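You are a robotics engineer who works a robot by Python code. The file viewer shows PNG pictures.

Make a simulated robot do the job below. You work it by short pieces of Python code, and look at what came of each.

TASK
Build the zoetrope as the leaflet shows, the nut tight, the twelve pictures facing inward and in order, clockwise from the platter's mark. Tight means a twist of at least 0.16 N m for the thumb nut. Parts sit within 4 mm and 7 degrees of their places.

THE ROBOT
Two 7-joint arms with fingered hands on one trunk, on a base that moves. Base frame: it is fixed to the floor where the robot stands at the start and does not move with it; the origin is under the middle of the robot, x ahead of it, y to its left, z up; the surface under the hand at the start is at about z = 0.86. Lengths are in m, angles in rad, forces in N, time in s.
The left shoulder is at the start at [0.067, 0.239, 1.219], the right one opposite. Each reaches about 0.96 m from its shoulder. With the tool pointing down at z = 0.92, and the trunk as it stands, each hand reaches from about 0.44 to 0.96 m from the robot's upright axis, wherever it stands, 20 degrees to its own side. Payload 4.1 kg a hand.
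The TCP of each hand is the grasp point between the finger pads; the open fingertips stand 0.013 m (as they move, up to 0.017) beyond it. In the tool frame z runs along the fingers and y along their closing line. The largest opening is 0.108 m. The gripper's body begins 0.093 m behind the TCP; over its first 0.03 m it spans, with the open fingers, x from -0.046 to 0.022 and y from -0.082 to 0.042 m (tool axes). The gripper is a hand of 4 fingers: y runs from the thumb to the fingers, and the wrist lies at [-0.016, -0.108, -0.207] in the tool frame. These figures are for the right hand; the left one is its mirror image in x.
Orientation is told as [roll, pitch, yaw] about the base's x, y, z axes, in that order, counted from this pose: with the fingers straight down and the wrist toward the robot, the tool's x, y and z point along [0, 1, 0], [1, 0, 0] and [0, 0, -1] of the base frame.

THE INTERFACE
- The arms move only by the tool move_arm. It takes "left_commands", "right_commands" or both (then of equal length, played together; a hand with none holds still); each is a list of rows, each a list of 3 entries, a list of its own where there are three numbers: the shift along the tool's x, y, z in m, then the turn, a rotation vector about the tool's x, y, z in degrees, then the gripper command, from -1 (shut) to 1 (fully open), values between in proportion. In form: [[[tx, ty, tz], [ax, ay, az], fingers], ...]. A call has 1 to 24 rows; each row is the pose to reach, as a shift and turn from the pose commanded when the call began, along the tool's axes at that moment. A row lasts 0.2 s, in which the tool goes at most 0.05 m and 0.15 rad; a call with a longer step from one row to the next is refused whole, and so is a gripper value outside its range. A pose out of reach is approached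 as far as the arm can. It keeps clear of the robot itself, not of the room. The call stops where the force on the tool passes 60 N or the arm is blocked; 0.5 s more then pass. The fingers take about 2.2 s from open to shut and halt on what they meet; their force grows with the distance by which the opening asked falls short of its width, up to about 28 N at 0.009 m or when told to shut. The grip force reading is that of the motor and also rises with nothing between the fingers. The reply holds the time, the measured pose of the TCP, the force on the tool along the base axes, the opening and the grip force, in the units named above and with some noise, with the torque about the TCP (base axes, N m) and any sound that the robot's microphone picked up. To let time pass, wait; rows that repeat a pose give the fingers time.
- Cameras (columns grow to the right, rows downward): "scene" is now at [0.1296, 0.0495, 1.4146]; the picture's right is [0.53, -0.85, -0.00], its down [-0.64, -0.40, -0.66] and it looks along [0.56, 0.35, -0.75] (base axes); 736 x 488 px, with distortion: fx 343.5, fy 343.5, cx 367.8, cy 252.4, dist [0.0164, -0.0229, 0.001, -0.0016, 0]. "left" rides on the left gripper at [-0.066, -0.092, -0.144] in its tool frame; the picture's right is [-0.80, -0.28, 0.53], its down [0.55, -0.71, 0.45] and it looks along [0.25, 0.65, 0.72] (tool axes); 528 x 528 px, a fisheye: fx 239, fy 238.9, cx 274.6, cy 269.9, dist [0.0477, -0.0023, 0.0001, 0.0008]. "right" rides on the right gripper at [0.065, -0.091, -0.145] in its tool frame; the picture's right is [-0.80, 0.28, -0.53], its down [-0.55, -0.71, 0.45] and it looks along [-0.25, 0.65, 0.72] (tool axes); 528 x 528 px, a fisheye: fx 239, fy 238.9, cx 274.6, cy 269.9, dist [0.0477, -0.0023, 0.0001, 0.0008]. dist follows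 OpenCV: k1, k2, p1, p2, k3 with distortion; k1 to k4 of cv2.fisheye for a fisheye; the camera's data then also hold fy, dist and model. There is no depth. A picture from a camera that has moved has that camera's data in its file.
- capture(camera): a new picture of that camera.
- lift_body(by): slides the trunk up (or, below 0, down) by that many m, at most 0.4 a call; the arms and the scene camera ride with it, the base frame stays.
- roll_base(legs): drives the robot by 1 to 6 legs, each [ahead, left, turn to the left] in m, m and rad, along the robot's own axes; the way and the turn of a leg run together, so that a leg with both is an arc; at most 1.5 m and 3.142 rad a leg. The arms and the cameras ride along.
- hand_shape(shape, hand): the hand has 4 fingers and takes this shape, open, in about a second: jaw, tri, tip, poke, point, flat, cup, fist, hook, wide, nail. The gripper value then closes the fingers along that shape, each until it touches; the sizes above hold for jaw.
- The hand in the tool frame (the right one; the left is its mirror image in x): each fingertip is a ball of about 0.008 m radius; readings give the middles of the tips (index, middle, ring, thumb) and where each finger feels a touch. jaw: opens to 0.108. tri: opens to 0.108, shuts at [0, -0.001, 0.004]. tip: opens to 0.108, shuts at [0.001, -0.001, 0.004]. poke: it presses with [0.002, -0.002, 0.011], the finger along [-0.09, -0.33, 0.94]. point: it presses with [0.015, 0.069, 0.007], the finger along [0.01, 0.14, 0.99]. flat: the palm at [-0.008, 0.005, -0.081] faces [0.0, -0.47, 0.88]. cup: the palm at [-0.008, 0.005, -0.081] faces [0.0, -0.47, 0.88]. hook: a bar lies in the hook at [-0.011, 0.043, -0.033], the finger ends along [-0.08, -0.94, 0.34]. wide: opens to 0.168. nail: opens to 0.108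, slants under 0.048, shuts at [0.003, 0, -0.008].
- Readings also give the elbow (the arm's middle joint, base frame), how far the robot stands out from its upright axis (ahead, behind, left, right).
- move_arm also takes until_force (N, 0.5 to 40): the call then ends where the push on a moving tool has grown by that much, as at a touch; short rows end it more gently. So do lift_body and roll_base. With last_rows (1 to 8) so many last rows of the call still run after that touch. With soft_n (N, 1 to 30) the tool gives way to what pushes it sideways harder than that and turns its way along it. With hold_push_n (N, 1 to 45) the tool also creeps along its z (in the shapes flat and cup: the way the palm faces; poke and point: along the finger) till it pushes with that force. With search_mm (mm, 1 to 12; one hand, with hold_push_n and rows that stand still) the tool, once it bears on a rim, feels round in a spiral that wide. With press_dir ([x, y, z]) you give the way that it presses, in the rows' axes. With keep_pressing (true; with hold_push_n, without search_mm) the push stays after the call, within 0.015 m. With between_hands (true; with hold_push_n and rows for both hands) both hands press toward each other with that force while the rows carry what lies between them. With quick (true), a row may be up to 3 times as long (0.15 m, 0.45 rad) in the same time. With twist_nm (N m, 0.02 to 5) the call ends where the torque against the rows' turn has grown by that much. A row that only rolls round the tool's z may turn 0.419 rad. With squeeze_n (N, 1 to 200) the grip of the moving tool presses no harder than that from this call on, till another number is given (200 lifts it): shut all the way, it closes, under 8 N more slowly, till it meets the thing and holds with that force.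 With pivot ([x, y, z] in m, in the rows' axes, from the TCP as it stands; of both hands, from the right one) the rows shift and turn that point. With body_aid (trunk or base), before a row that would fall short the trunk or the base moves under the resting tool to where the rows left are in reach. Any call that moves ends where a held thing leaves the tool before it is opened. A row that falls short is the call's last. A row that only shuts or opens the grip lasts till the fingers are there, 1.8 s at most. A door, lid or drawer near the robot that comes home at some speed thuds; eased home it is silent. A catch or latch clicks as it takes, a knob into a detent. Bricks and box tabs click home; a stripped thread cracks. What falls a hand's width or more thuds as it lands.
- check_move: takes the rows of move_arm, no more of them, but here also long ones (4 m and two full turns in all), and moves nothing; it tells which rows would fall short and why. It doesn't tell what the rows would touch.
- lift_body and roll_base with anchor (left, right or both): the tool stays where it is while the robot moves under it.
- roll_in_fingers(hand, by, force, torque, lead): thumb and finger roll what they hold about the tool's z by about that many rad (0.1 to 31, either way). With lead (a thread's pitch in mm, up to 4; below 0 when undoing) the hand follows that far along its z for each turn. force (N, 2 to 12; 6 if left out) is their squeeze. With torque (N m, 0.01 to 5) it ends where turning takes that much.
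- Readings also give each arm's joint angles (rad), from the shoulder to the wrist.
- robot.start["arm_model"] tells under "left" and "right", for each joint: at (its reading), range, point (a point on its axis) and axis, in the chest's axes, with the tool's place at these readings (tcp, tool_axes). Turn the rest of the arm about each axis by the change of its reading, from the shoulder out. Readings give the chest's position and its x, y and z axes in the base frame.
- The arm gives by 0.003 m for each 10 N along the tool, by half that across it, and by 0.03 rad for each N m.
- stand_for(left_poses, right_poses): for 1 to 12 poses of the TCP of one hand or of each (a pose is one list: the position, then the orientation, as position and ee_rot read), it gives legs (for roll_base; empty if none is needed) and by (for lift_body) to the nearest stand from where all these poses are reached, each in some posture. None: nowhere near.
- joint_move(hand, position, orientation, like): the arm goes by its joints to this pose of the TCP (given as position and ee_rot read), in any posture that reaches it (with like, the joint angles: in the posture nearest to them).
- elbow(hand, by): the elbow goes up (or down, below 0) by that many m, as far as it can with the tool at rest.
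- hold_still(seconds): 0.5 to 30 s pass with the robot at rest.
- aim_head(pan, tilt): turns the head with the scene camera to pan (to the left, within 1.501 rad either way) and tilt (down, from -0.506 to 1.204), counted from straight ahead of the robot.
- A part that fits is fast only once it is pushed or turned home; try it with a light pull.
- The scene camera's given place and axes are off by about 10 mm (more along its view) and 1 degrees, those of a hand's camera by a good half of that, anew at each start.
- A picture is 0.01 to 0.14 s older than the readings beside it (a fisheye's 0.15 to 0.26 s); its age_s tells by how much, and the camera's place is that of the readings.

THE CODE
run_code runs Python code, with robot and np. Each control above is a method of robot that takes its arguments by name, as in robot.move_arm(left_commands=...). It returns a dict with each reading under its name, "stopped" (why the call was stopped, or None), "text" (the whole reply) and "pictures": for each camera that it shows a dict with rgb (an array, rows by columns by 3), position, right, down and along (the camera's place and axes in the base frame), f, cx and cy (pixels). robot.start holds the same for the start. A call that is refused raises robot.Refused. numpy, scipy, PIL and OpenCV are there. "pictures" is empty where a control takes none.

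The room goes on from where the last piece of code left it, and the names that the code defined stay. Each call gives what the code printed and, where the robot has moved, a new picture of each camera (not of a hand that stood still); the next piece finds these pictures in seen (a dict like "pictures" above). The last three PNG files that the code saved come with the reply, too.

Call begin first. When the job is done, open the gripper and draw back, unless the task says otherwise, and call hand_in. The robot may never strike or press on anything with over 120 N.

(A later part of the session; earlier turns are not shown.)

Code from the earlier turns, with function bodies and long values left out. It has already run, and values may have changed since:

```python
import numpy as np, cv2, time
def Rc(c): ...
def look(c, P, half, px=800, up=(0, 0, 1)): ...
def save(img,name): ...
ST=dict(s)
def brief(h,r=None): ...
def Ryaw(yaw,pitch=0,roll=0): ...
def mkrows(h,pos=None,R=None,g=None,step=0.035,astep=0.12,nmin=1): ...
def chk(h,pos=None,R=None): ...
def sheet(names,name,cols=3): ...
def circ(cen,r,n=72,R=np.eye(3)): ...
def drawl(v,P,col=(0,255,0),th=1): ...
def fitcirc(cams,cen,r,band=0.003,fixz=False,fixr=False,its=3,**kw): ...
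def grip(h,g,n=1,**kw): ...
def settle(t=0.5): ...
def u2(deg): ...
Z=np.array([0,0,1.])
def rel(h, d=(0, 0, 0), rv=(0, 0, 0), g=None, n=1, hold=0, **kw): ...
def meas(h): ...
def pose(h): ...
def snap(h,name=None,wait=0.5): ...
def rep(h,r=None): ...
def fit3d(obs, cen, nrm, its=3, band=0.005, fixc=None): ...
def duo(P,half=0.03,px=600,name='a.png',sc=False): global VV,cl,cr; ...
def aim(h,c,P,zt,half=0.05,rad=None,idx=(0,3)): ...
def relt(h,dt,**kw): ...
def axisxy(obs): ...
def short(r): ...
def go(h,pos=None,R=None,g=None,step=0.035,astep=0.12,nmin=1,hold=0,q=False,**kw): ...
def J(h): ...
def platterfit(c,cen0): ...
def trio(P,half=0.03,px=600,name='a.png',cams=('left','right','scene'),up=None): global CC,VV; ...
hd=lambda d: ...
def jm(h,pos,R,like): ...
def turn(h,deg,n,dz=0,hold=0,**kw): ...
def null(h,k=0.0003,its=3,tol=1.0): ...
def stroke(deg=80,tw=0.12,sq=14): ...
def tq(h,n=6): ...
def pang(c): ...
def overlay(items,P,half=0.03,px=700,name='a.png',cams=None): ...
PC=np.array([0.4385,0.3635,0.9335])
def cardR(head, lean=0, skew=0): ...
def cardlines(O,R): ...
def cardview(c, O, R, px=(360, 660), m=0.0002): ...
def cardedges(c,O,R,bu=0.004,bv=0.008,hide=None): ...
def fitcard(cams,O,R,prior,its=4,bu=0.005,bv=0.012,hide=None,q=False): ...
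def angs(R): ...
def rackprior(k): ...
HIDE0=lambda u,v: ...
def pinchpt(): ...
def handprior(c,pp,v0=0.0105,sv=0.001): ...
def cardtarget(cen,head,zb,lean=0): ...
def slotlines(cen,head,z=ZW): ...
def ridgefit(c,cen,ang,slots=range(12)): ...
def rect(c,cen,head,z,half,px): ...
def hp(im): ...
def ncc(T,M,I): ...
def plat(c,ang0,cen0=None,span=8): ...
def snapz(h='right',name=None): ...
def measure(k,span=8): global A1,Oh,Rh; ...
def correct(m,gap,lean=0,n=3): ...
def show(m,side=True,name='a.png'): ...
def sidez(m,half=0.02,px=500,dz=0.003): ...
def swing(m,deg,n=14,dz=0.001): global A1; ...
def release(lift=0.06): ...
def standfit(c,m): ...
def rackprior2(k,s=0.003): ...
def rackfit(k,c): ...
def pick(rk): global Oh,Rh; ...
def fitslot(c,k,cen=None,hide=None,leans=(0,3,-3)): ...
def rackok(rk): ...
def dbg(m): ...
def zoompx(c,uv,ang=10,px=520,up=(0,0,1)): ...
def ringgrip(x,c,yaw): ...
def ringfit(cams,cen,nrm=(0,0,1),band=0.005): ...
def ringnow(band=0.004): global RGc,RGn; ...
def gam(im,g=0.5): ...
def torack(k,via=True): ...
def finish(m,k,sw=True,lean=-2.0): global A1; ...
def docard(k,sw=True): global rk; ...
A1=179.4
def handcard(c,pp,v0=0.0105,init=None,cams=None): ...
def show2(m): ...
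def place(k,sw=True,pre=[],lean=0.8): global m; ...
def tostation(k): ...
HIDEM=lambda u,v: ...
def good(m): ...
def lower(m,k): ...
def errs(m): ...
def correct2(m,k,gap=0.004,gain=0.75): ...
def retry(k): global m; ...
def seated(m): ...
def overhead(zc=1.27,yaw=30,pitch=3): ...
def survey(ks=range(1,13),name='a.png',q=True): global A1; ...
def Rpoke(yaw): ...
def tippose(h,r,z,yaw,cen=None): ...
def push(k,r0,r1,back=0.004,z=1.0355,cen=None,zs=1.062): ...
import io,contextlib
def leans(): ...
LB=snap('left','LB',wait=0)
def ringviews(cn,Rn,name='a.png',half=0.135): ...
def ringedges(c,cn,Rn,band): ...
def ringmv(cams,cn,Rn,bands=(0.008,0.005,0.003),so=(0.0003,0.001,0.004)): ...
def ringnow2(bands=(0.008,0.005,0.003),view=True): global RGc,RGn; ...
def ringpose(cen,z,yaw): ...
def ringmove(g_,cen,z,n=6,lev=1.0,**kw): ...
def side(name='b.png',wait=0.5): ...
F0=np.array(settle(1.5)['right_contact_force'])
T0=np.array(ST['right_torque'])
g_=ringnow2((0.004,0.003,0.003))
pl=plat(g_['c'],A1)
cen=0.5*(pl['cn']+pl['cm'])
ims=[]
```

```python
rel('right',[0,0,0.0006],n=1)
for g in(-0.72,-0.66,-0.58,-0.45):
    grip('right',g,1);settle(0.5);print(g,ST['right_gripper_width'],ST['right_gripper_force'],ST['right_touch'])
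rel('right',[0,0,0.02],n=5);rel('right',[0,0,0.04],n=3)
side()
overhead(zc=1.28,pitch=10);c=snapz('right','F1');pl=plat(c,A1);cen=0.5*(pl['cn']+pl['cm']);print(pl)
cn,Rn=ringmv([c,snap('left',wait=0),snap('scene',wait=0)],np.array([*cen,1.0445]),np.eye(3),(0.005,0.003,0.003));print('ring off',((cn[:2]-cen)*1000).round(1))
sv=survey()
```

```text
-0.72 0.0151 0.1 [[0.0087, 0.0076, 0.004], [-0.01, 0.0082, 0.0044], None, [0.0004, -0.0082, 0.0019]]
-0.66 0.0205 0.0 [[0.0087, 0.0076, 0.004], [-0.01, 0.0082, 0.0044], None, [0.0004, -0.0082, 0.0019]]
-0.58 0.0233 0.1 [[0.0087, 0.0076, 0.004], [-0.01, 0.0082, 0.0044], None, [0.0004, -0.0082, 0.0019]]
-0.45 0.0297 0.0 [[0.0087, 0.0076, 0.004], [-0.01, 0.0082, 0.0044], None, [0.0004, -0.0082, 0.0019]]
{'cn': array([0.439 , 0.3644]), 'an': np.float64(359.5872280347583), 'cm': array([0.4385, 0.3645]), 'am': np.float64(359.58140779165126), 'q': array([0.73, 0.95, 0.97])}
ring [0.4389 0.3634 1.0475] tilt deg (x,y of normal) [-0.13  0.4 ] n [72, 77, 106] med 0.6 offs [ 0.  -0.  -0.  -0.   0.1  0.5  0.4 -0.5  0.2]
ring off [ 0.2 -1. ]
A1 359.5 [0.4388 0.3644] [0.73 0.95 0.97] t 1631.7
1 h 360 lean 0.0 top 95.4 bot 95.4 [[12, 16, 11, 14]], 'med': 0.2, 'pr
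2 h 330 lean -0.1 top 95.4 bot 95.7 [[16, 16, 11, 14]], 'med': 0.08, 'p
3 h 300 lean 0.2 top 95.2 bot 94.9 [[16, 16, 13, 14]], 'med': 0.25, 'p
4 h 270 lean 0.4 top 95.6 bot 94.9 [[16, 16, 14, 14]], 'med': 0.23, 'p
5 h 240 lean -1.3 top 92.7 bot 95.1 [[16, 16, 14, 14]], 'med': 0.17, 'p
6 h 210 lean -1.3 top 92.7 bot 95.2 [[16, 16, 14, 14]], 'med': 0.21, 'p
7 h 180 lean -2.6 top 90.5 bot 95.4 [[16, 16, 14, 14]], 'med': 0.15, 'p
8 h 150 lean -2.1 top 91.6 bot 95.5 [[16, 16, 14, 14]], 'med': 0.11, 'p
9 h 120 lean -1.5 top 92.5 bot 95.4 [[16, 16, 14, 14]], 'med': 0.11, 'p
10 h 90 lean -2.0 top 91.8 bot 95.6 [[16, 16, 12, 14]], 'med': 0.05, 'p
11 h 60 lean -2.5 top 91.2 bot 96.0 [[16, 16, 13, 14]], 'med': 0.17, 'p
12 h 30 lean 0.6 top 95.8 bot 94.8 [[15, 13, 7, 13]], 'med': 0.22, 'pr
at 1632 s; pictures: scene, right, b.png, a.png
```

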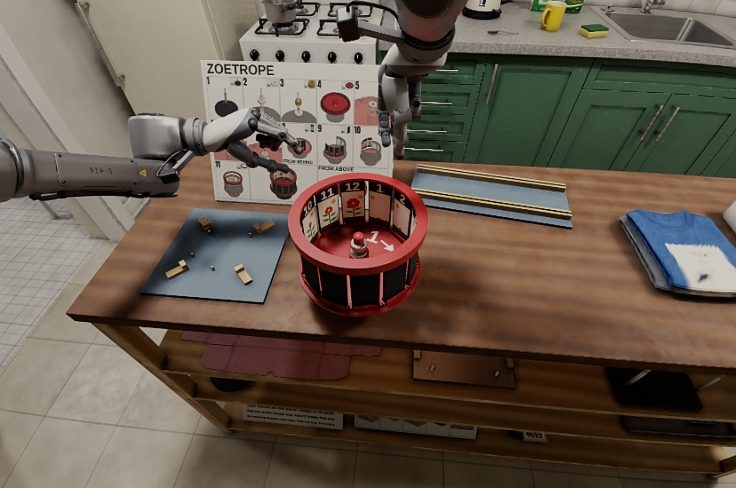

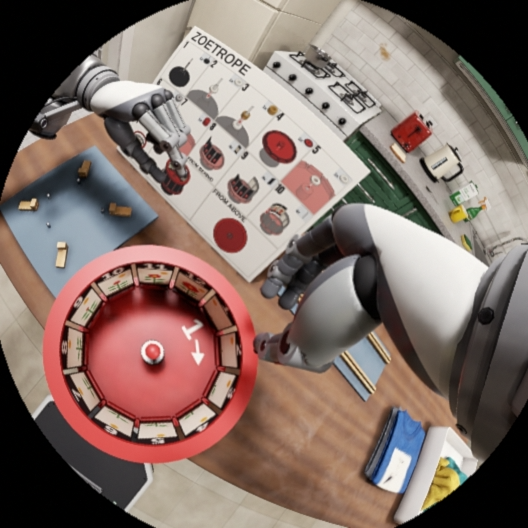

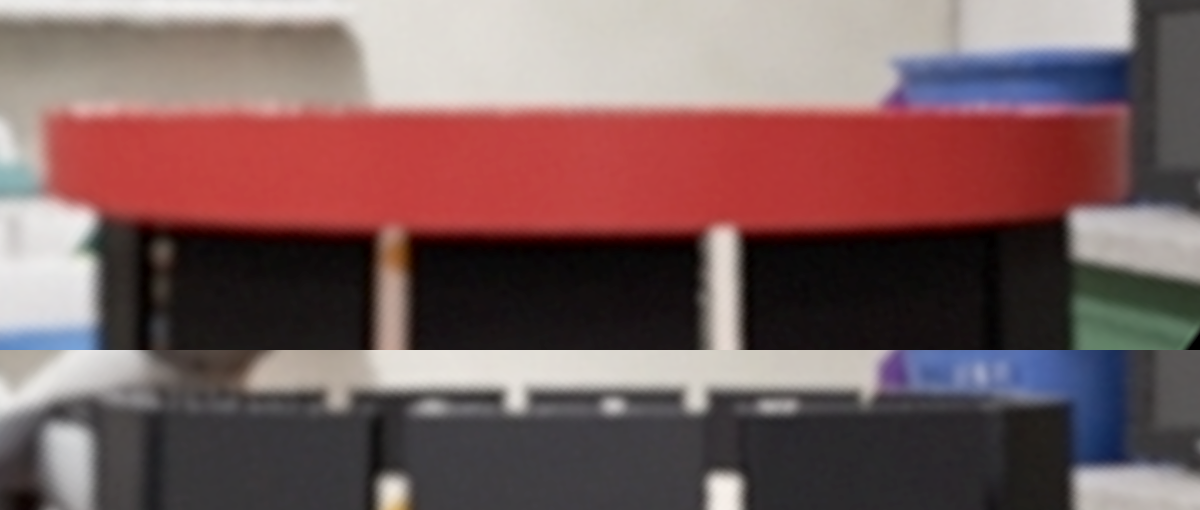

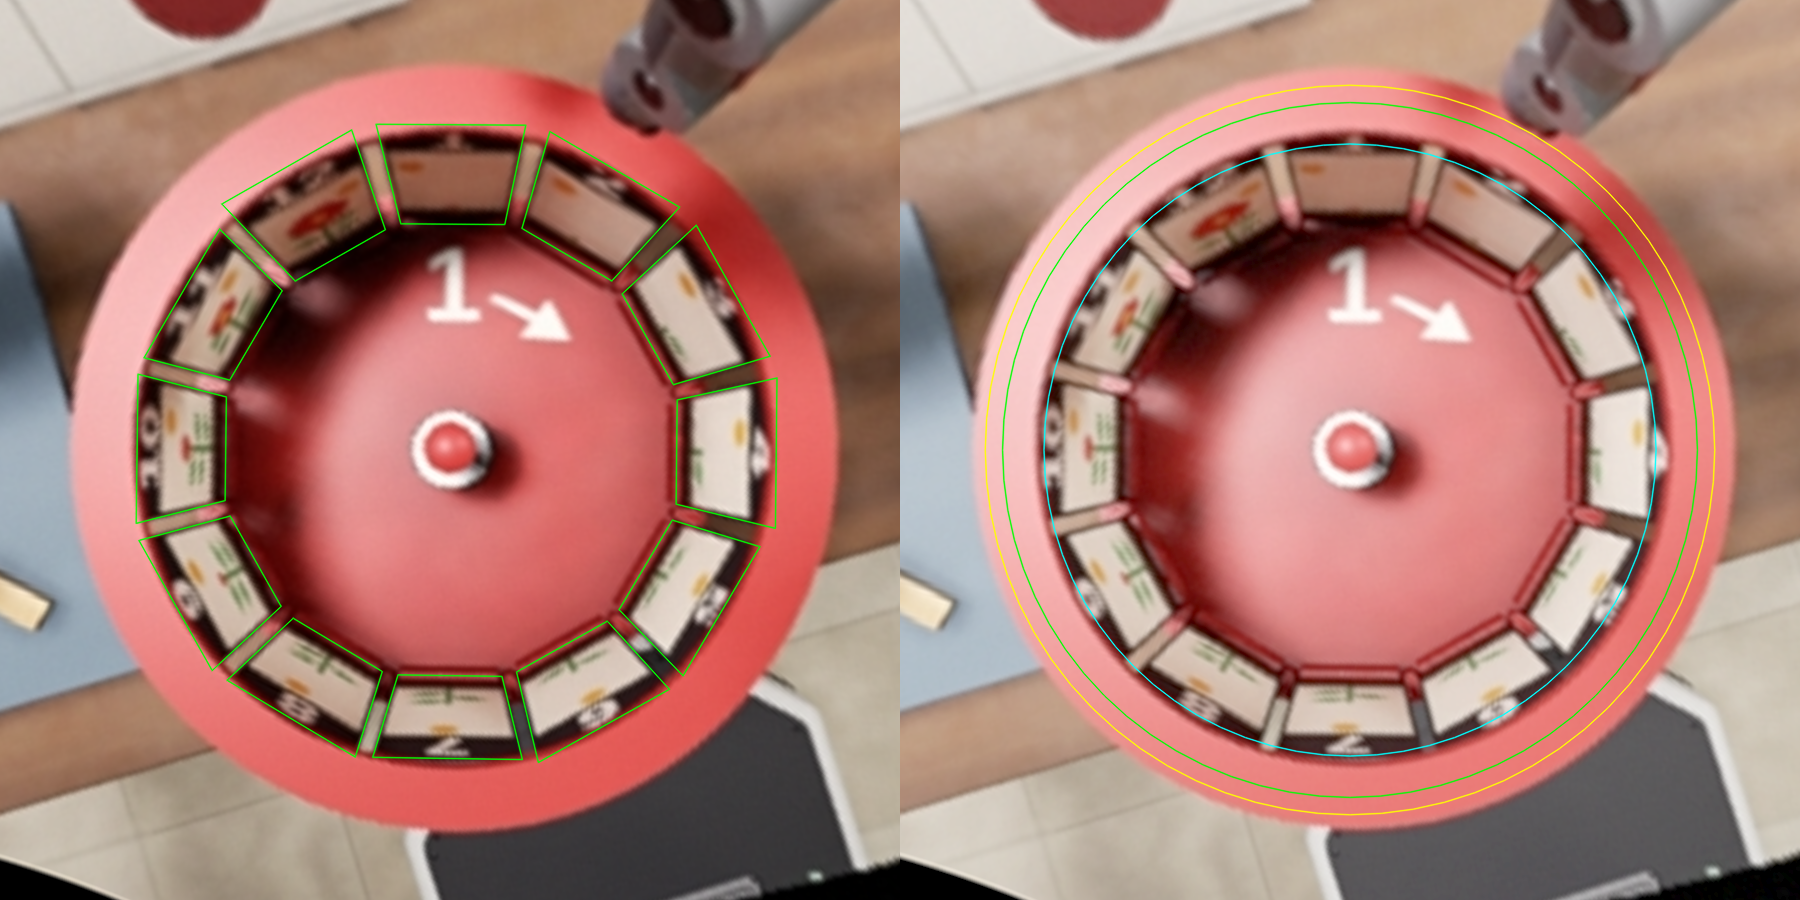

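```python
for yaw,h in((0,180),(-30,150),(-60,120),(30,210),(60,240),(60,60),(90,90),(-90,90)):
    p=np.array([PC[0],PC[1],1.02])+0.12*u2(h);R=Ryaw(yaw,8 if yaw!=h else -8)
    r=robot.check_move(right_commands=mkrows('right',p,R,None,0.1,0.3));print(yaw,h,r['text'].split('\n')[0][:170])
go('right',np.array([PC[0],PC[1],1.085])+0.105*u2(180),Ryaw(0,8),g=-0.1,step=0.025,hold=2);J('right')
cl=snap('left',wait=0.5);p,R=meas('right');T=np.array(ST['right_fingertips']);print(T)
v=look(cl,p+[0,0,0.0],0.07,900)
B=np.array([v['right'],v['down'],v['along']]).T
for i in(0,1,3): drawl(v,circ(p+R@T[i],0.008,R=B))
sheet([v['rgb']],'a.png',1)
```

```text
0 180 every row is in reach
-30 150 every row is in reach
-60 120 every row is in reach
30 210 every row is in reach
60 240 every row is in reach
60 60 every row is in reach
90 90 right hand would fall short: row 4 (row 4: joint 7 at its end (1 is at the shoulder); short by 0.022 m and 0.122 rad; another posture of the arm reaches the last pose; wi
-90 90 every row is in reach
right t 1633.9 p [0.3338, 0.3614, 1.0857] rpy [-0.1  8.1 -0.3] F [-0.3, -0.3, 0.3] T [0.02, 0.0, 0.02] w 0.0486 gf 0.1 stop None
right q [2.032, 0.456, -1.515, 1.848, -1.593, 1.513, -1.03] elbow [0.4135, 0.0799, 1.4217]
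[[ 0.01    0.0326  0.0039]
 [-0.0086  0.0322  0.0041]
 [-0.0277 -0.0074 -0.0609]
 [-0.0024 -0.0315  0.0026]]
at 1634 s; pictures: scene, right, a.png
```

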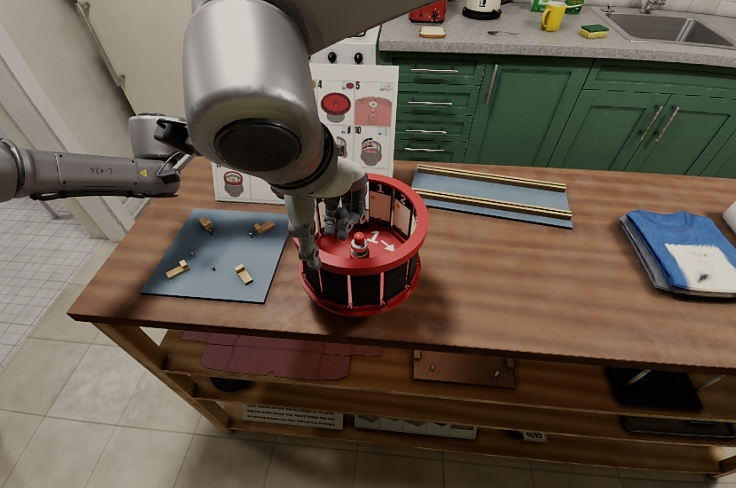

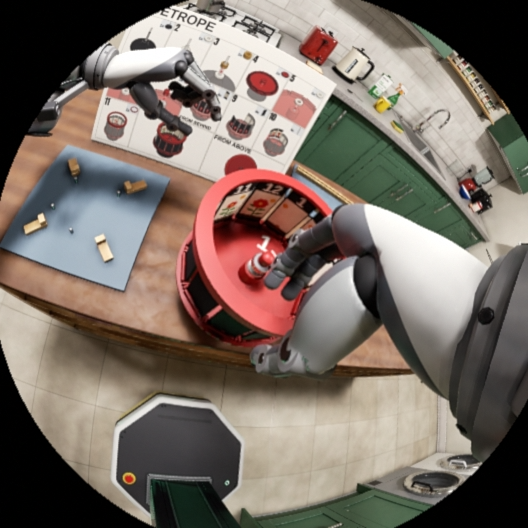

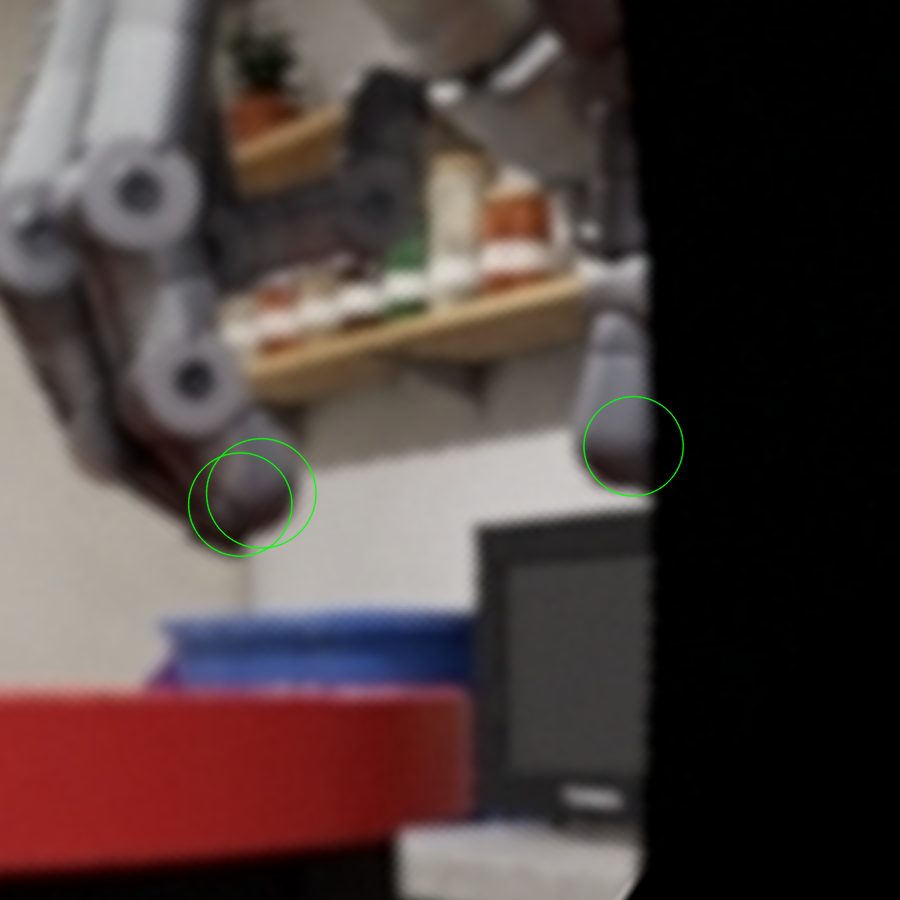

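```python
PCc=np.array([0.4383,0.3639,0])
def fpose(h,r,z,yaw=None,pitch=8):
    yaw=h-180 if yaw is None else yaw;R=Ryaw(yaw,pitch);T=np.array([[0.01,0.0326,0.0039],[-0.0086,0.0322,0.0041]])@R.T
    lead=(T@u2(h)).max();mid=T.mean(0)
    return PCc+(r-lead)*u2(h)-(mid@u2(h+90))*u2(h+90)+Z*(z-mid[2]),R
def sidestrip(wait=0.6): return look(snap('left',wait=wait),PCc+0.09*u2(175)+[0,0,1.035],0.04,400)['rgb']
h=A1-180;ims=[sidestrip()]
p,R=fpose(h,0.070,1.07);go('right',p,R,q=True,hold=1)
p,R=fpose(h,0.070,1.0195);go('right',p,R,step=0.008,until_force=3);ims.append(sidestrip())
for r_ in(0.080,0.0835,0.085):
    p,R=fpose(h,r_,1.0195);go('right',p,R,step=0.0015,hold=1);ims.append(sidestrip())
sheet([gam(i,0.7) for i in ims],'a.png',5)
```

```text
right t 1638.5 p [0.3363, 0.3647, 1.0274] rpy [-0.1  8.1 -0.2] F [0.6, 0.7, -0.3] T [-0.02, -0.02, 0.02] w 0.0486 gf 0.0 stop None
right t 1640.9 p [0.3274, 0.3649, 1.0285] rpy [-0.1  8.1 -0.2] F [-0.4, -0.4, -0.4] T [-0.02, -0.02, 0.03] w 0.0486 gf 0.0 stop None
right t 1642.6 p [0.3244, 0.3628, 1.0264] rpy [-0.2  8.  -0.5] F [1.2, 0.6, 1.5] T [0.01, 0.03, -0.01] w 0.0486 gf 0.0 stop None
right t 1643.8 p [0.3215, 0.3638, 1.0272] rpy [-0.2  8.  -0.5] F [-0.5, -0.1, 0.3] T [0.01, -0.01, -0.01] w 0.0486 gf 0.1 stop None
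at 1645 s; pictures: scene, right, a.png
```

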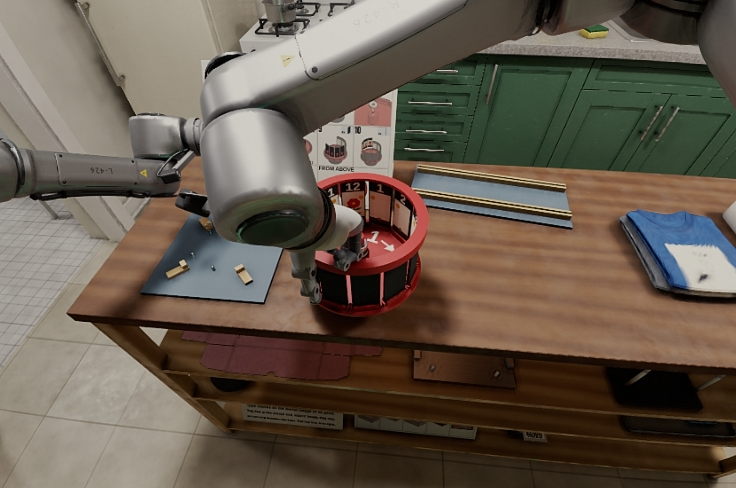

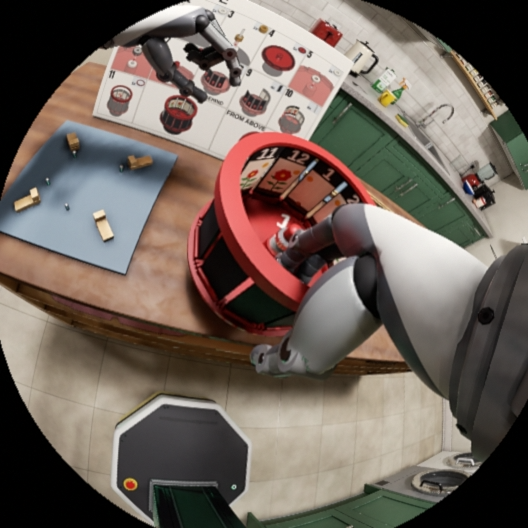

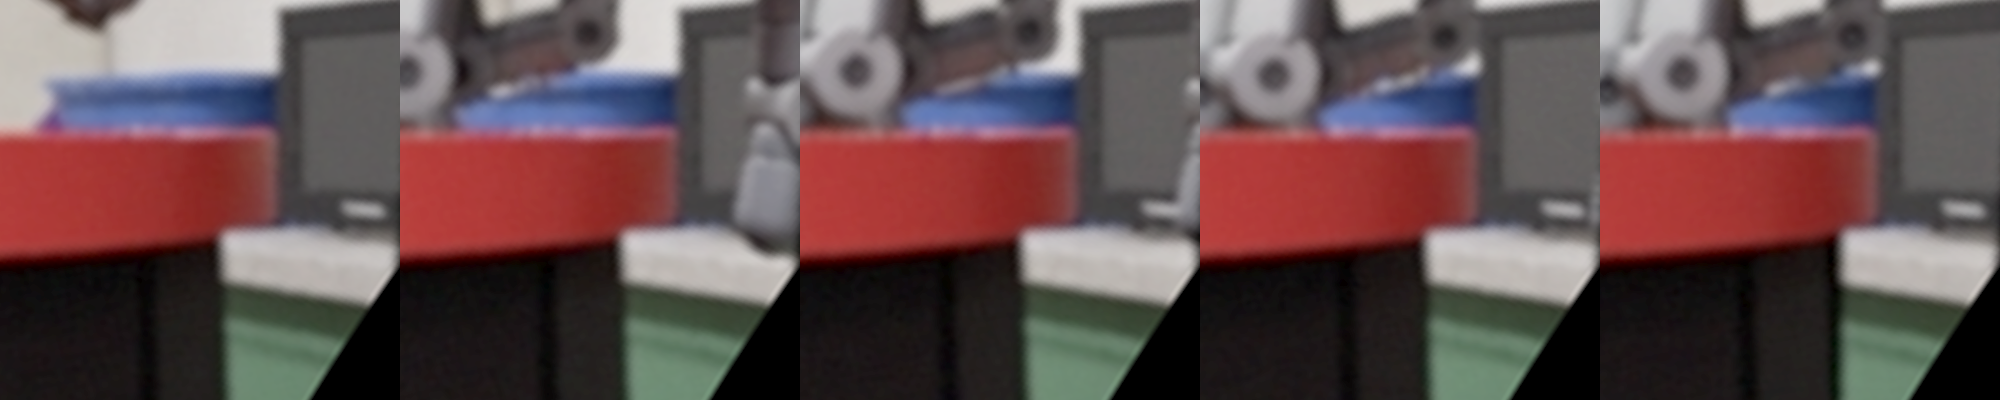

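```python
def fout(h,yaw=None):
    p,R=fpose(h,0.073,1.0195,yaw);go('right',p,R,step=0.003,q=True)
    p,R=fpose(h,0.070,1.075,yaw);go('right',p,R,step=0.012,q=True)
def fpush(k,r1=0.0852,yaw=None):
    h=(A1-30*(k-1))%360
    p,R=fpose(h,0.070,1.085,yaw);go('right',p,R,q=True,step=0.02,astep=0.1,hold=1)
    p,R=fpose(h,0.070,1.06,yaw);go('right',p,R,q=True,step=0.012,hold=1)
    p,R=fpose(h,0.070,1.0195,yaw);r=go('right',p,R,step=0.008,until_force=3,q=True)
    if r['stopped']: raise RuntimeError('touch')
    for r_ in(0.080,r1):
        p,R=fpose(h,r_,1.0195,yaw);go('right',p,R,step=0.0015,hold=1,q=True)
    rr=[]
    for i in range(2):
        settle(0.5);pm,Rm=meas('right');rr.append(((pm+np.array(ST['right_fingertips'])[:2]@Rm.T-PCc)@u2(h)).max()*1000)
    print('card',k,'tip r',np.round(rr,1),ST['right_contact_force'])
    fout(h,yaw)
fout(h);ims=[sidestrip()]
for k in(6,5,8): fpush(k)
ims.append(sidestrip());sheet([gam(i,0.7) for i in ims],'b.png',2)
def ringcheck():
    c=snapz();pl=plat(c,A1);cen=0.5*(pl['cn']+pl['cm'])
    cn,Rn=ringmv([c,snap('left',wait=0),snap('scene',wait=0)],np.array([*cen,1.046]),np.eye(3),(0.005,0.003,0.003));print('ring off',((cn[:2]-cen)*1000).round(1))
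overhead(zc=1.28,pitch=10);sv=survey();ringcheck()
```

```text
card 6 tip r [85.2 85.2] [0.5, 0.6, -0.7]
card 5 tip r [85.4 85.4] [-0.6, 0.1, -0.5]
card 8 tip r [84.8 84.7] [-0.6, 0.1, -1.2]
A1 359.6 [0.4382 0.3641] [0.72 0.91 0.94] t 1687.5
1 h 360 lean -0.1 top 95.2 bot 95.3 [[13, 16, 10, 14]], 'med': 0.22, 'p
2 h 330 lean -0.0 top 95.4 bot 95.5 [[16, 16, 11, 14]], 'med': 0.08, 'p
3 h 300 lean 0.3 top 95.4 bot 94.9 [[16, 16, 14, 14]], 'med': 0.24, 'p
4 h 270 lean 0.5 top 95.7 bot 94.9 [[16, 16, 14, 14]], 'med': 0.21, 'p
5 h 240 lean 0.5 top 96.3 bot 95.3 [[16, 16, 14, 14]], 'med': 0.18, 'p
6 h 210 lean 0.3 top 95.8 bot 95.3 [[16, 16, 14, 14]], 'med': 0.17, 'p
7 h 180 lean -0.9 top 93.8 bot 95.6 [[16, 16, 14, 14]], 'med': 0.14, 'p
8 h 150 lean 0.8 top 97.1 bot 95.7 [[16, 16, 14, 14]], 'med': 0.1, 'pr
9 h 120 lean -1.7 top 92.1 bot 95.3 [[16, 16, 14, 14]], 'med': 0.09, 'p
10 h 90 lean -2.3 top 91.3 bot 95.5 [[16, 16, 12, 14]], 'med': 0.05, 'p
11 h 60 lean -2.2 top 91.2 bot 95.4 [[16, 16, 14, 14]], 'med': 0.15, 'p
12 h 30 lean -0.2 top 94.2 bot 94.6 [[16, 12, 7, 12]], 'med': 0.26, 'pr
ring [0.4373 0.3623 1.0474] tilt deg (x,y of normal) [-0.11  0.38] n [73, 79, 104] med 0.57 offs [ 0.   0.  -0.  -0.1 -0.   0.4  0.3 -0.6 -0. ]
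ring off [-1.  -1.9]
at 1688 s; pictures: scene, right, b.png, a.png
```

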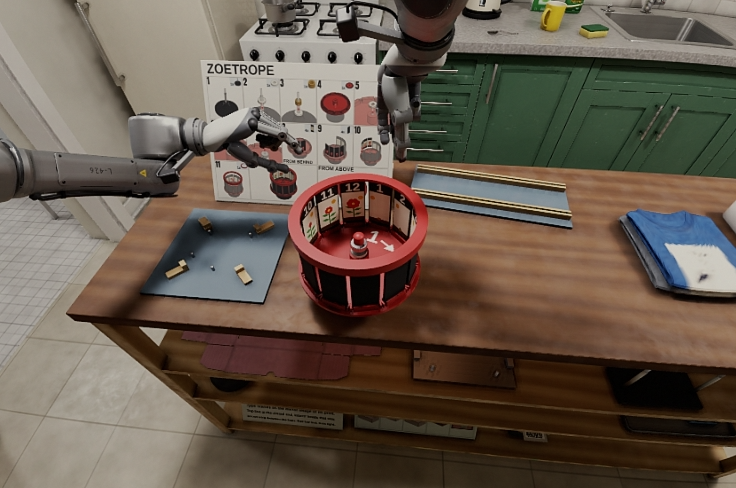

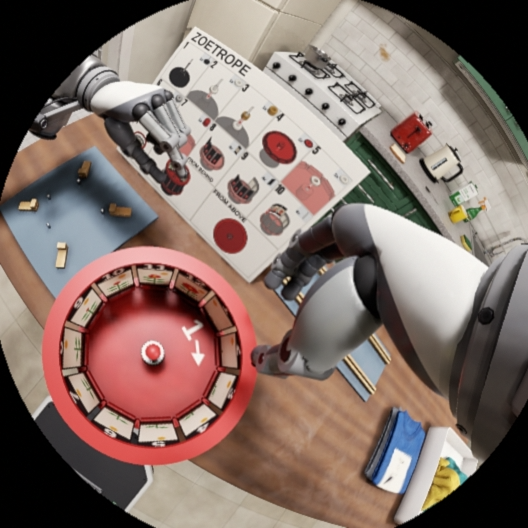

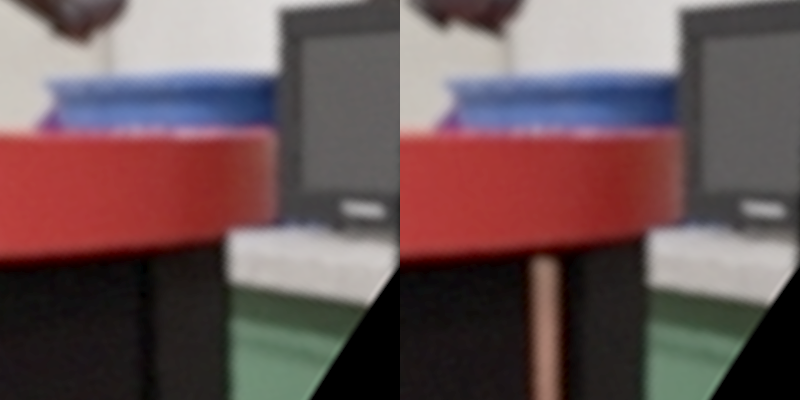

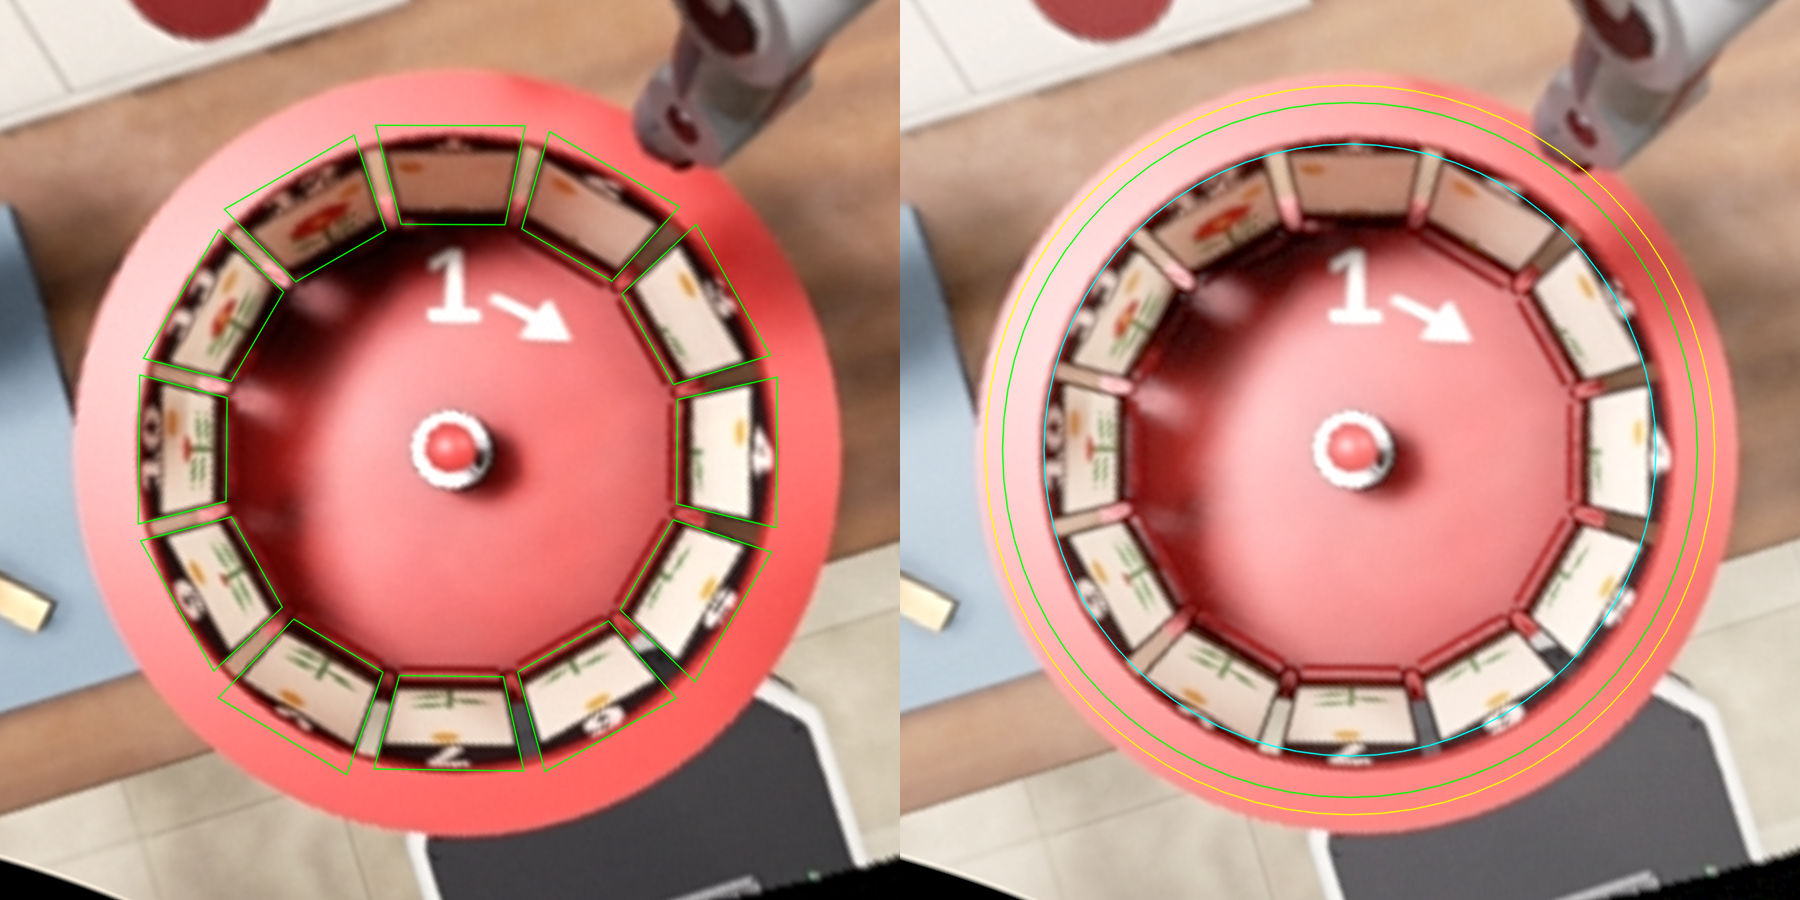

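```python
r=chk('left',pose('left')[0]+[-0.04,0.09,0])
if 'every row' in r['text']: go('left',pose('left')[0]+[-0.04,0.09,0],step=0.025);J('left')
fpush(9,0.0850)
J('right')
for k,yaw in((10,-90),(11,-120),(11,-105)):
    h=(A1-30*(k-1))%360;p,R=fpose(h,0.085,1.0195,yaw);chk('right',p,R)
```

```text
every row is in reach
left fingertips at the last pose, as now bent (base frame): [[0.517, 0.628, 1.047], [0.497, 0.688, 1.059], [0.508, 0.703, 1.062], [0.504, 0.658, 1.007]]
left t 1689.7 p [0.5072, 0.6465, 1.0303] rpy [  0.1 -50.3 -62.1] F [0.2, 0.1, -1.0] T [-0.02, -0.01, 0.04] w 0.0329 gf 0.1 stop None
left q [1.23, 1.127, -1.854, 1.066, 0.506, 1.358, 0.937] elbow [0.1157, 0.739, 1.2103]
card 9 tip r [83.8 83.8] [0.3, 0.3, -0.3]
right q [2.039, 0.133, -1.655, 1.107, -1.244, 1.791, -0.511] elbow [0.3687, 0.186, 1.3784]
every row is in reach
right fingertips at the last pose, as now bent (base frame): [[0.448, 0.449, 1.02], [0.429, 0.449, 1.02], [0.411, 0.479, 1.089], [0.435, 0.512, 1.03]]
right hand would fall short: row 4 (row 4: joint 6 at its end (1 is at the shoulder); short by 0.013 m and 0.105 rad; another posture of the arm reaches the last pose; with body_aid the robot looks for a place from which the rows are in reach)
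right fingertips at the last pose, as now bent (base frame): [[0.489, 0.432, 1.02], [0.473, 0.442, 1.02], [0.473, 0.477, 1.089], [0.51, 0.494, 1.03]]
every row is in reach
right fingertips at the last pose, as now bent (base frame): [[0.489, 0.433, 1.02], [0.471, 0.438, 1.02], [0.461, 0.472, 1.089], [0.493, 0.497, 1.03]]
at 1703 s; pictures: scene, right, left
```

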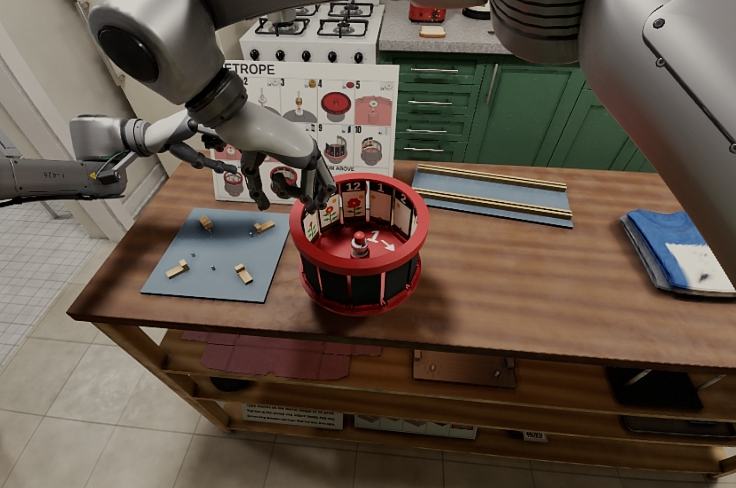

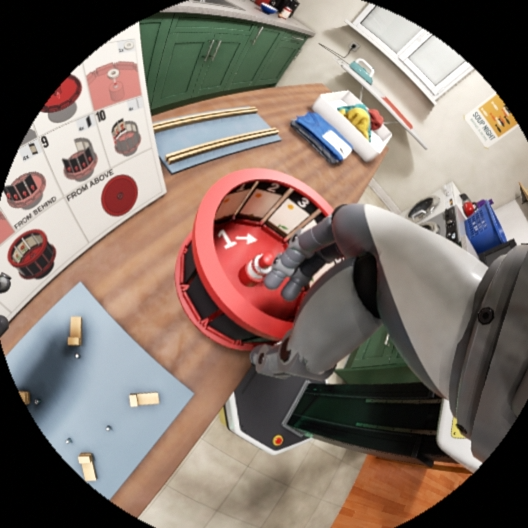

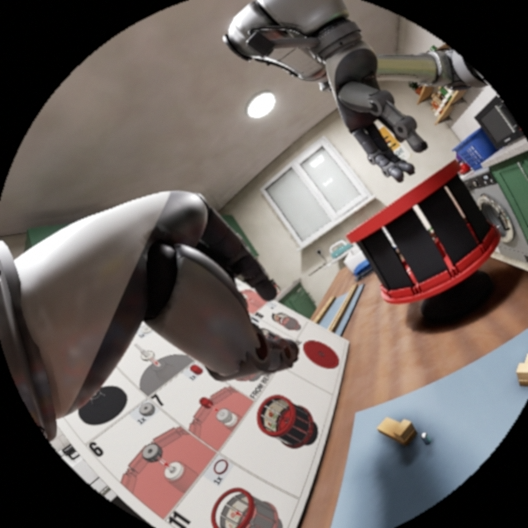

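```python
fpush(10,0.0852);J('right')
h=(A1-300)%360;ok=True
for r_,z in((0.07,1.085),(0.07,1.0195),(0.0853,1.0195)):
    p,R=fpose(h,r_,z,-102);ok&='every row' in chk('right',p,R)['text']
if ok: fpush(11,0.0855,yaw=-102);J('right')
p=pose('right')[0];go('right',[p[0],p[1],1.13],q=True)
go('right',[0.47,0.38,1.14],Ryaw(-35,8),q=True)
overhead(zc=1.28,pitch=10);sv=survey();ringcheck()
```

```text
card 10 tip r [84.3 84.3] [0.0, -0.4, 0.3]
right q [1.962, 0.026, -1.698, 0.695, -1.129, 1.946, -0.298] elbow [0.3618, 0.2081, 1.3366]
every row is in reach
right fingertips at the last pose, as now bent (base frame): [[0.482, 0.42, 1.084], [0.463, 0.424, 1.085], [0.452, 0.458, 1.154], [0.482, 0.485, 1.095]]
every row is in reach
right fingertips at the last pose, as now bent (base frame): [[0.481, 0.42, 1.019], [0.463, 0.424, 1.019], [0.452, 0.458, 1.088], [0.482, 0.485, 1.029]]
every row is in reach
right fingertips at the last pose, as now bent (base frame): [[0.489, 0.433, 1.019], [0.47, 0.437, 1.019], [0.459, 0.471, 1.088], [0.49, 0.498, 1.029]]
card 11 tip r [85. 85.] [0.3, -0.3, 0.0]
right q [1.934, 0.005, -1.794, 0.503, -1.038, 1.991, -0.271] elbow [0.3631, 0.2136, 1.3185]
A1 359.5 [0.4381 0.3644] [0.73 0.93 0.96] t 1735.1
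1 h 359 lean -0.0 top 95.2 bot 95.3 [[13, 16, 11, 14]], 'med': 0.19, 'p
2 h 329 lean 0.2 top 95.5 bot 95.2 [[16, 16, 11, 14]], 'med': 0.1, 'pr
3 h 299 lean 0.2 top 95.2 bot 94.9 [[16, 16, 14, 14]], 'med': 0.23, 'p
4 h 269 lean 0.3 top 95.4 bot 94.9 [[16, 16, 14, 14]], 'med': 0.22, 'p
5 h 239 lean 0.4 top 96.0 bot 95.3 [[16, 16, 14, 14]], 'med': 0.17, 'p
6 h 209 lean 0.2 top 95.5 bot 95.2 [[16, 16, 14, 14]], 'med': 0.2, 'pr
7 h 179 lean -0.9 top 93.6 bot 95.3 [[16, 16, 14, 14]], 'med': 0.14, 'p
8 h 149 lean -0.0 top 95.4 bot 95.4 [[16, 16, 14, 14]], 'med': 0.09, 'p
9 h 119 lean 0.0 top 95.3 bot 95.3 [[16, 16, 13, 14]], 'med': 0.11, 'p
10 h 89 lean -0.2 top 95.3 bot 95.6 [[16, 16, 12, 14]], 'med': 0.07, 'p
11 h 59 lean -0.4 top 95.0 bot 95.8 [[16, 16, 14, 14]], 'med': 0.14, 'p
12 h 29 lean -0.3 top 93.9 bot 94.6 [[16, 10, 7, 12]], 'med': 0.22, 'pr
ring [0.4366 0.3629 1.0471] tilt deg (x,y of normal) [-0.37  0.41] n [71, 83, 103] med 0.55 offs [ 0.   0.  -0.1  0.  -0.1  0.7 -1.  -0.1  0.4]
ring off [-1.2 -1.6]
at 1736 s; pictures: scene, right, a.png
```

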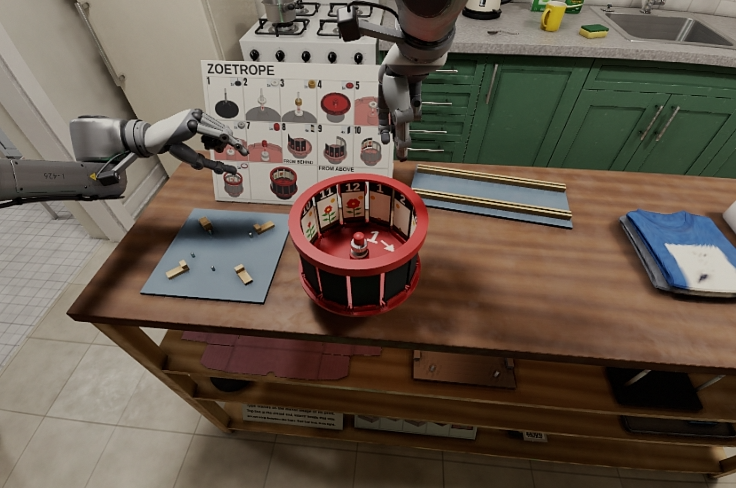

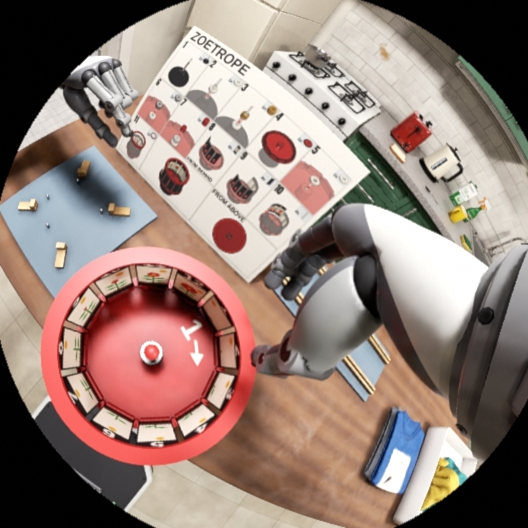

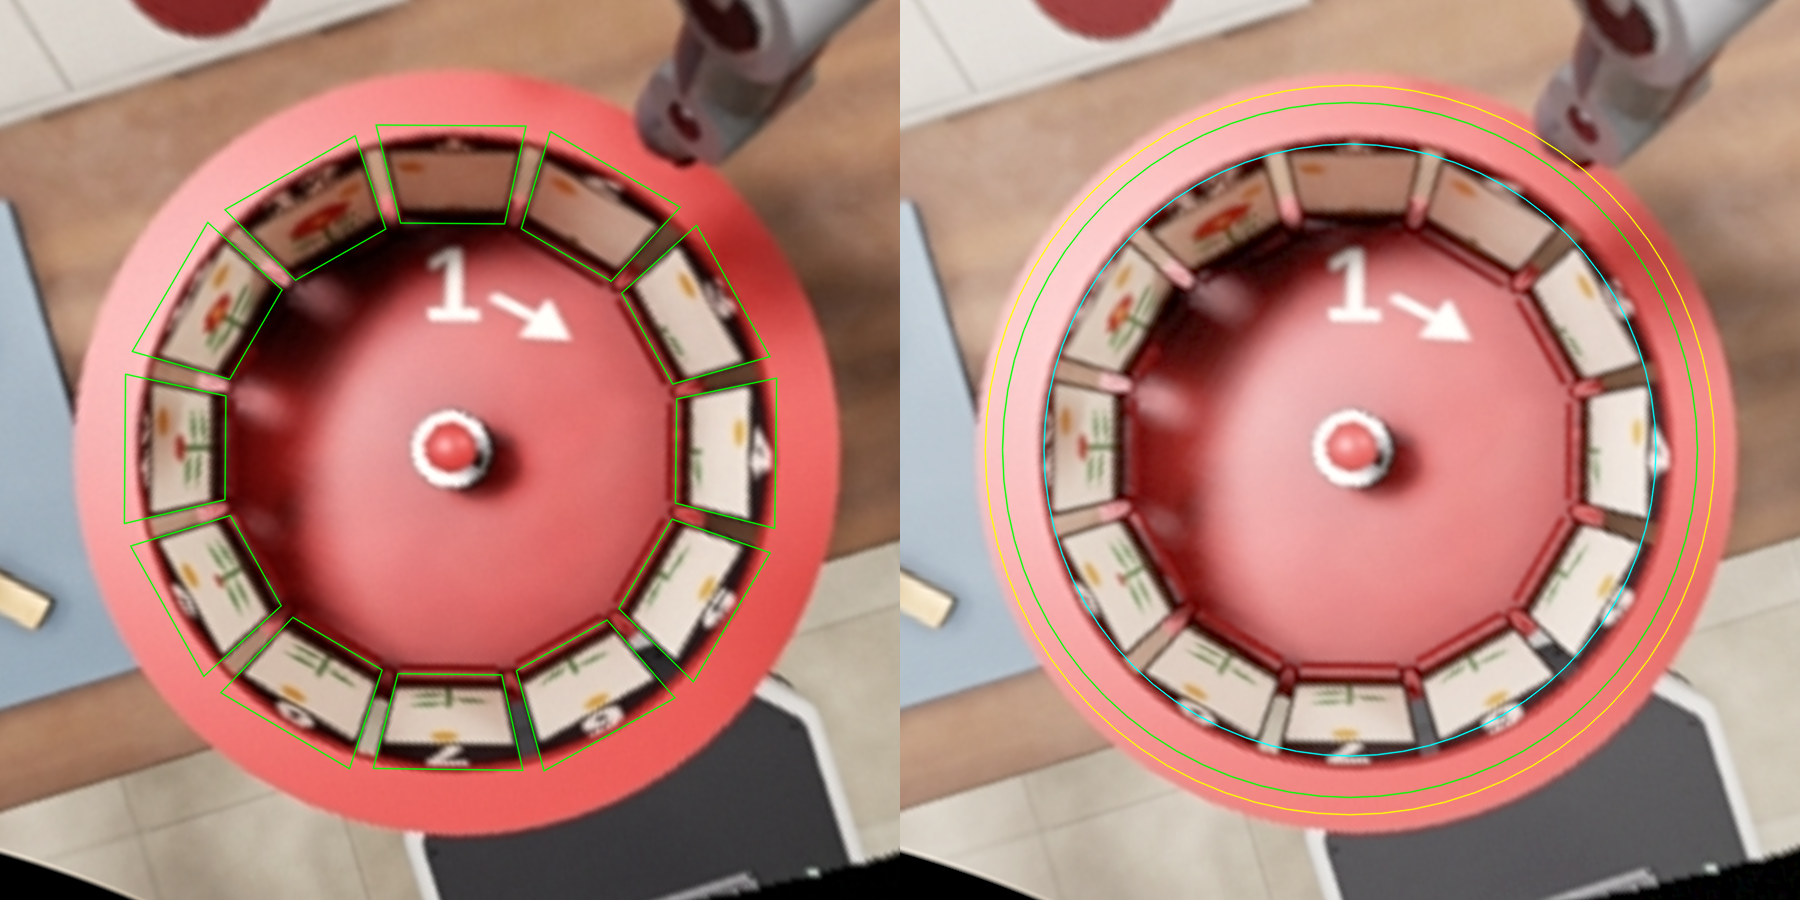

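```python
def ringoff():
    c=snapz();pl=plat(c,A1);cen=0.5*(pl['cn']+pl['cm'])
    with contextlib.redirect_stdout(io.StringIO()): x=fitcirc([c],[*cen,1.0455],0.1075,band=0.005,fixz=True,chan=[1,-2,1],sign=-1,minG=3)
    d=x[:2]-cen;print('ring off (top camera)',(d*1000).round(1),'r %.1f'%(x[3]*1000));return d
d=ringoff();hh=np.degrees(np.arctan2(d[1],d[0]))%360;print(hh)
def tpose(h,r,z):
    R=Ryaw(h-180,0);return PCc+r*u2(h)+Z*z-R@np.array([-0.0024,-0.0315,0.0026]),R
def tpush(h,r1):
    p,R=tpose(h,0.124,1.085);assert 'every row' in chk('right',p,R)['text'];go('right',p,R,q=True,step=0.02,hold=1)
    p,R=tpose(h,0.124,1.0385);r=go('right',p,R,step=0.008,until_force=3,q=True)
    if r['stopped']: raise RuntimeError('touch')
    for r_ in(0.119,r1):
        p,R=tpose(h,r_,1.0385);go('right',p,R,step=0.001,hold=1,q=True)
    settle(0.5);pm,Rm=meas('right');print('thumb r %.1f'%((pm+Rm@np.array(ST['right_fingertips'][3])-PCc)@u2(h)*1000),ST['right_contact_force'])
    p,R=tpose(h,0.123,1.0385);go('right',p,R,step=0.0015,q=True)
    p,R=tpose(h,0.124,1.09);go('right',p,R,step=0.012,q=True)
tpush(min(hh,245),0.1147)
overhead(zc=1.28,pitch=10);sv=survey();ringcheck();d=ringoff()
```

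```text
ring off (top camera) [-0.8 -1.7] r 107.1
245.52884740638436
every row is in reach
right fingertips at the last pose, as now bent (base frame): [[0.402, 0.314, 1.083], [0.419, 0.306, 1.083], [0.418, 0.262, 1.148], [0.386, 0.251, 1.085]]
thumb r 114.5 [0.0, -0.3, 0.2]
A1 359.6 [0.4374 0.3648] [0.72 0.92 0.95] t 1749.4
1 h 360 lean 0.0 top 95.3 bot 95.3 [[14, 16, 10, 14]], 'med': 0.23, 'p
2 h 330 lean -0.2 top 95.1 bot 95.5 [[16, 16, 11, 14]], 'med': 0.1, 'pr
3 h 300 lean 0.2 top 95.2 bot 94.9 [[16, 16, 14, 14]], 'med': 0.24, 'p
4 h 270 lean 0.4 top 95.5 bot 94.8 [[16, 16, 14, 14]], 'med': 0.22, 'p
5 h 240 lean 0.5 top 96.2 bot 95.2 [[16, 16, 14, 14]], 'med': 0.16, 'p
6 h 210 lean 0.2 top 95.6 bot 95.3 [[16, 16, 14, 14]], 'med': 0.19, 'p
7 h 180 lean -0.9 top 93.7 bot 95.5 [[16, 16, 14, 14]], 'med': 0.13, 'p
8 h 150 lean -0.0 top 95.5 bot 95.5 [[16, 16, 14, 14]], 'med': 0.09, 'p
9 h 120 lean -0.0 top 95.4 bot 95.4 [[16, 16, 13, 14]], 'med': 0.1, 'pr
10 h 90 lean -0.2 top 95.3 bot 95.7 [[16, 16, 12, 14]], 'med': 0.07, 'p
11 h 60 lean -0.4 top 95.2 bot 96.0 [[16, 16, 14, 14]], 'med': 0.16, 'p
12 h 30 lean -0.1 top 94.3 bot 94.6 [[16, 10, 7, 13]], 'med': 0.23, 'pr
ring [0.4363 0.363  1.0474] tilt deg (x,y of normal) [-0.33  0.42] n [74, 84, 103] med 0.57 offs [ 0.   0.  -0.1  0.  -0.1  0.8 -1.3 -0.1  0.6]
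ring off [-1.1 -1.7]
ring off (top camera) [-0.7 -1.9] r 107.4
at 1750 s; pictures: scene, a.png
```

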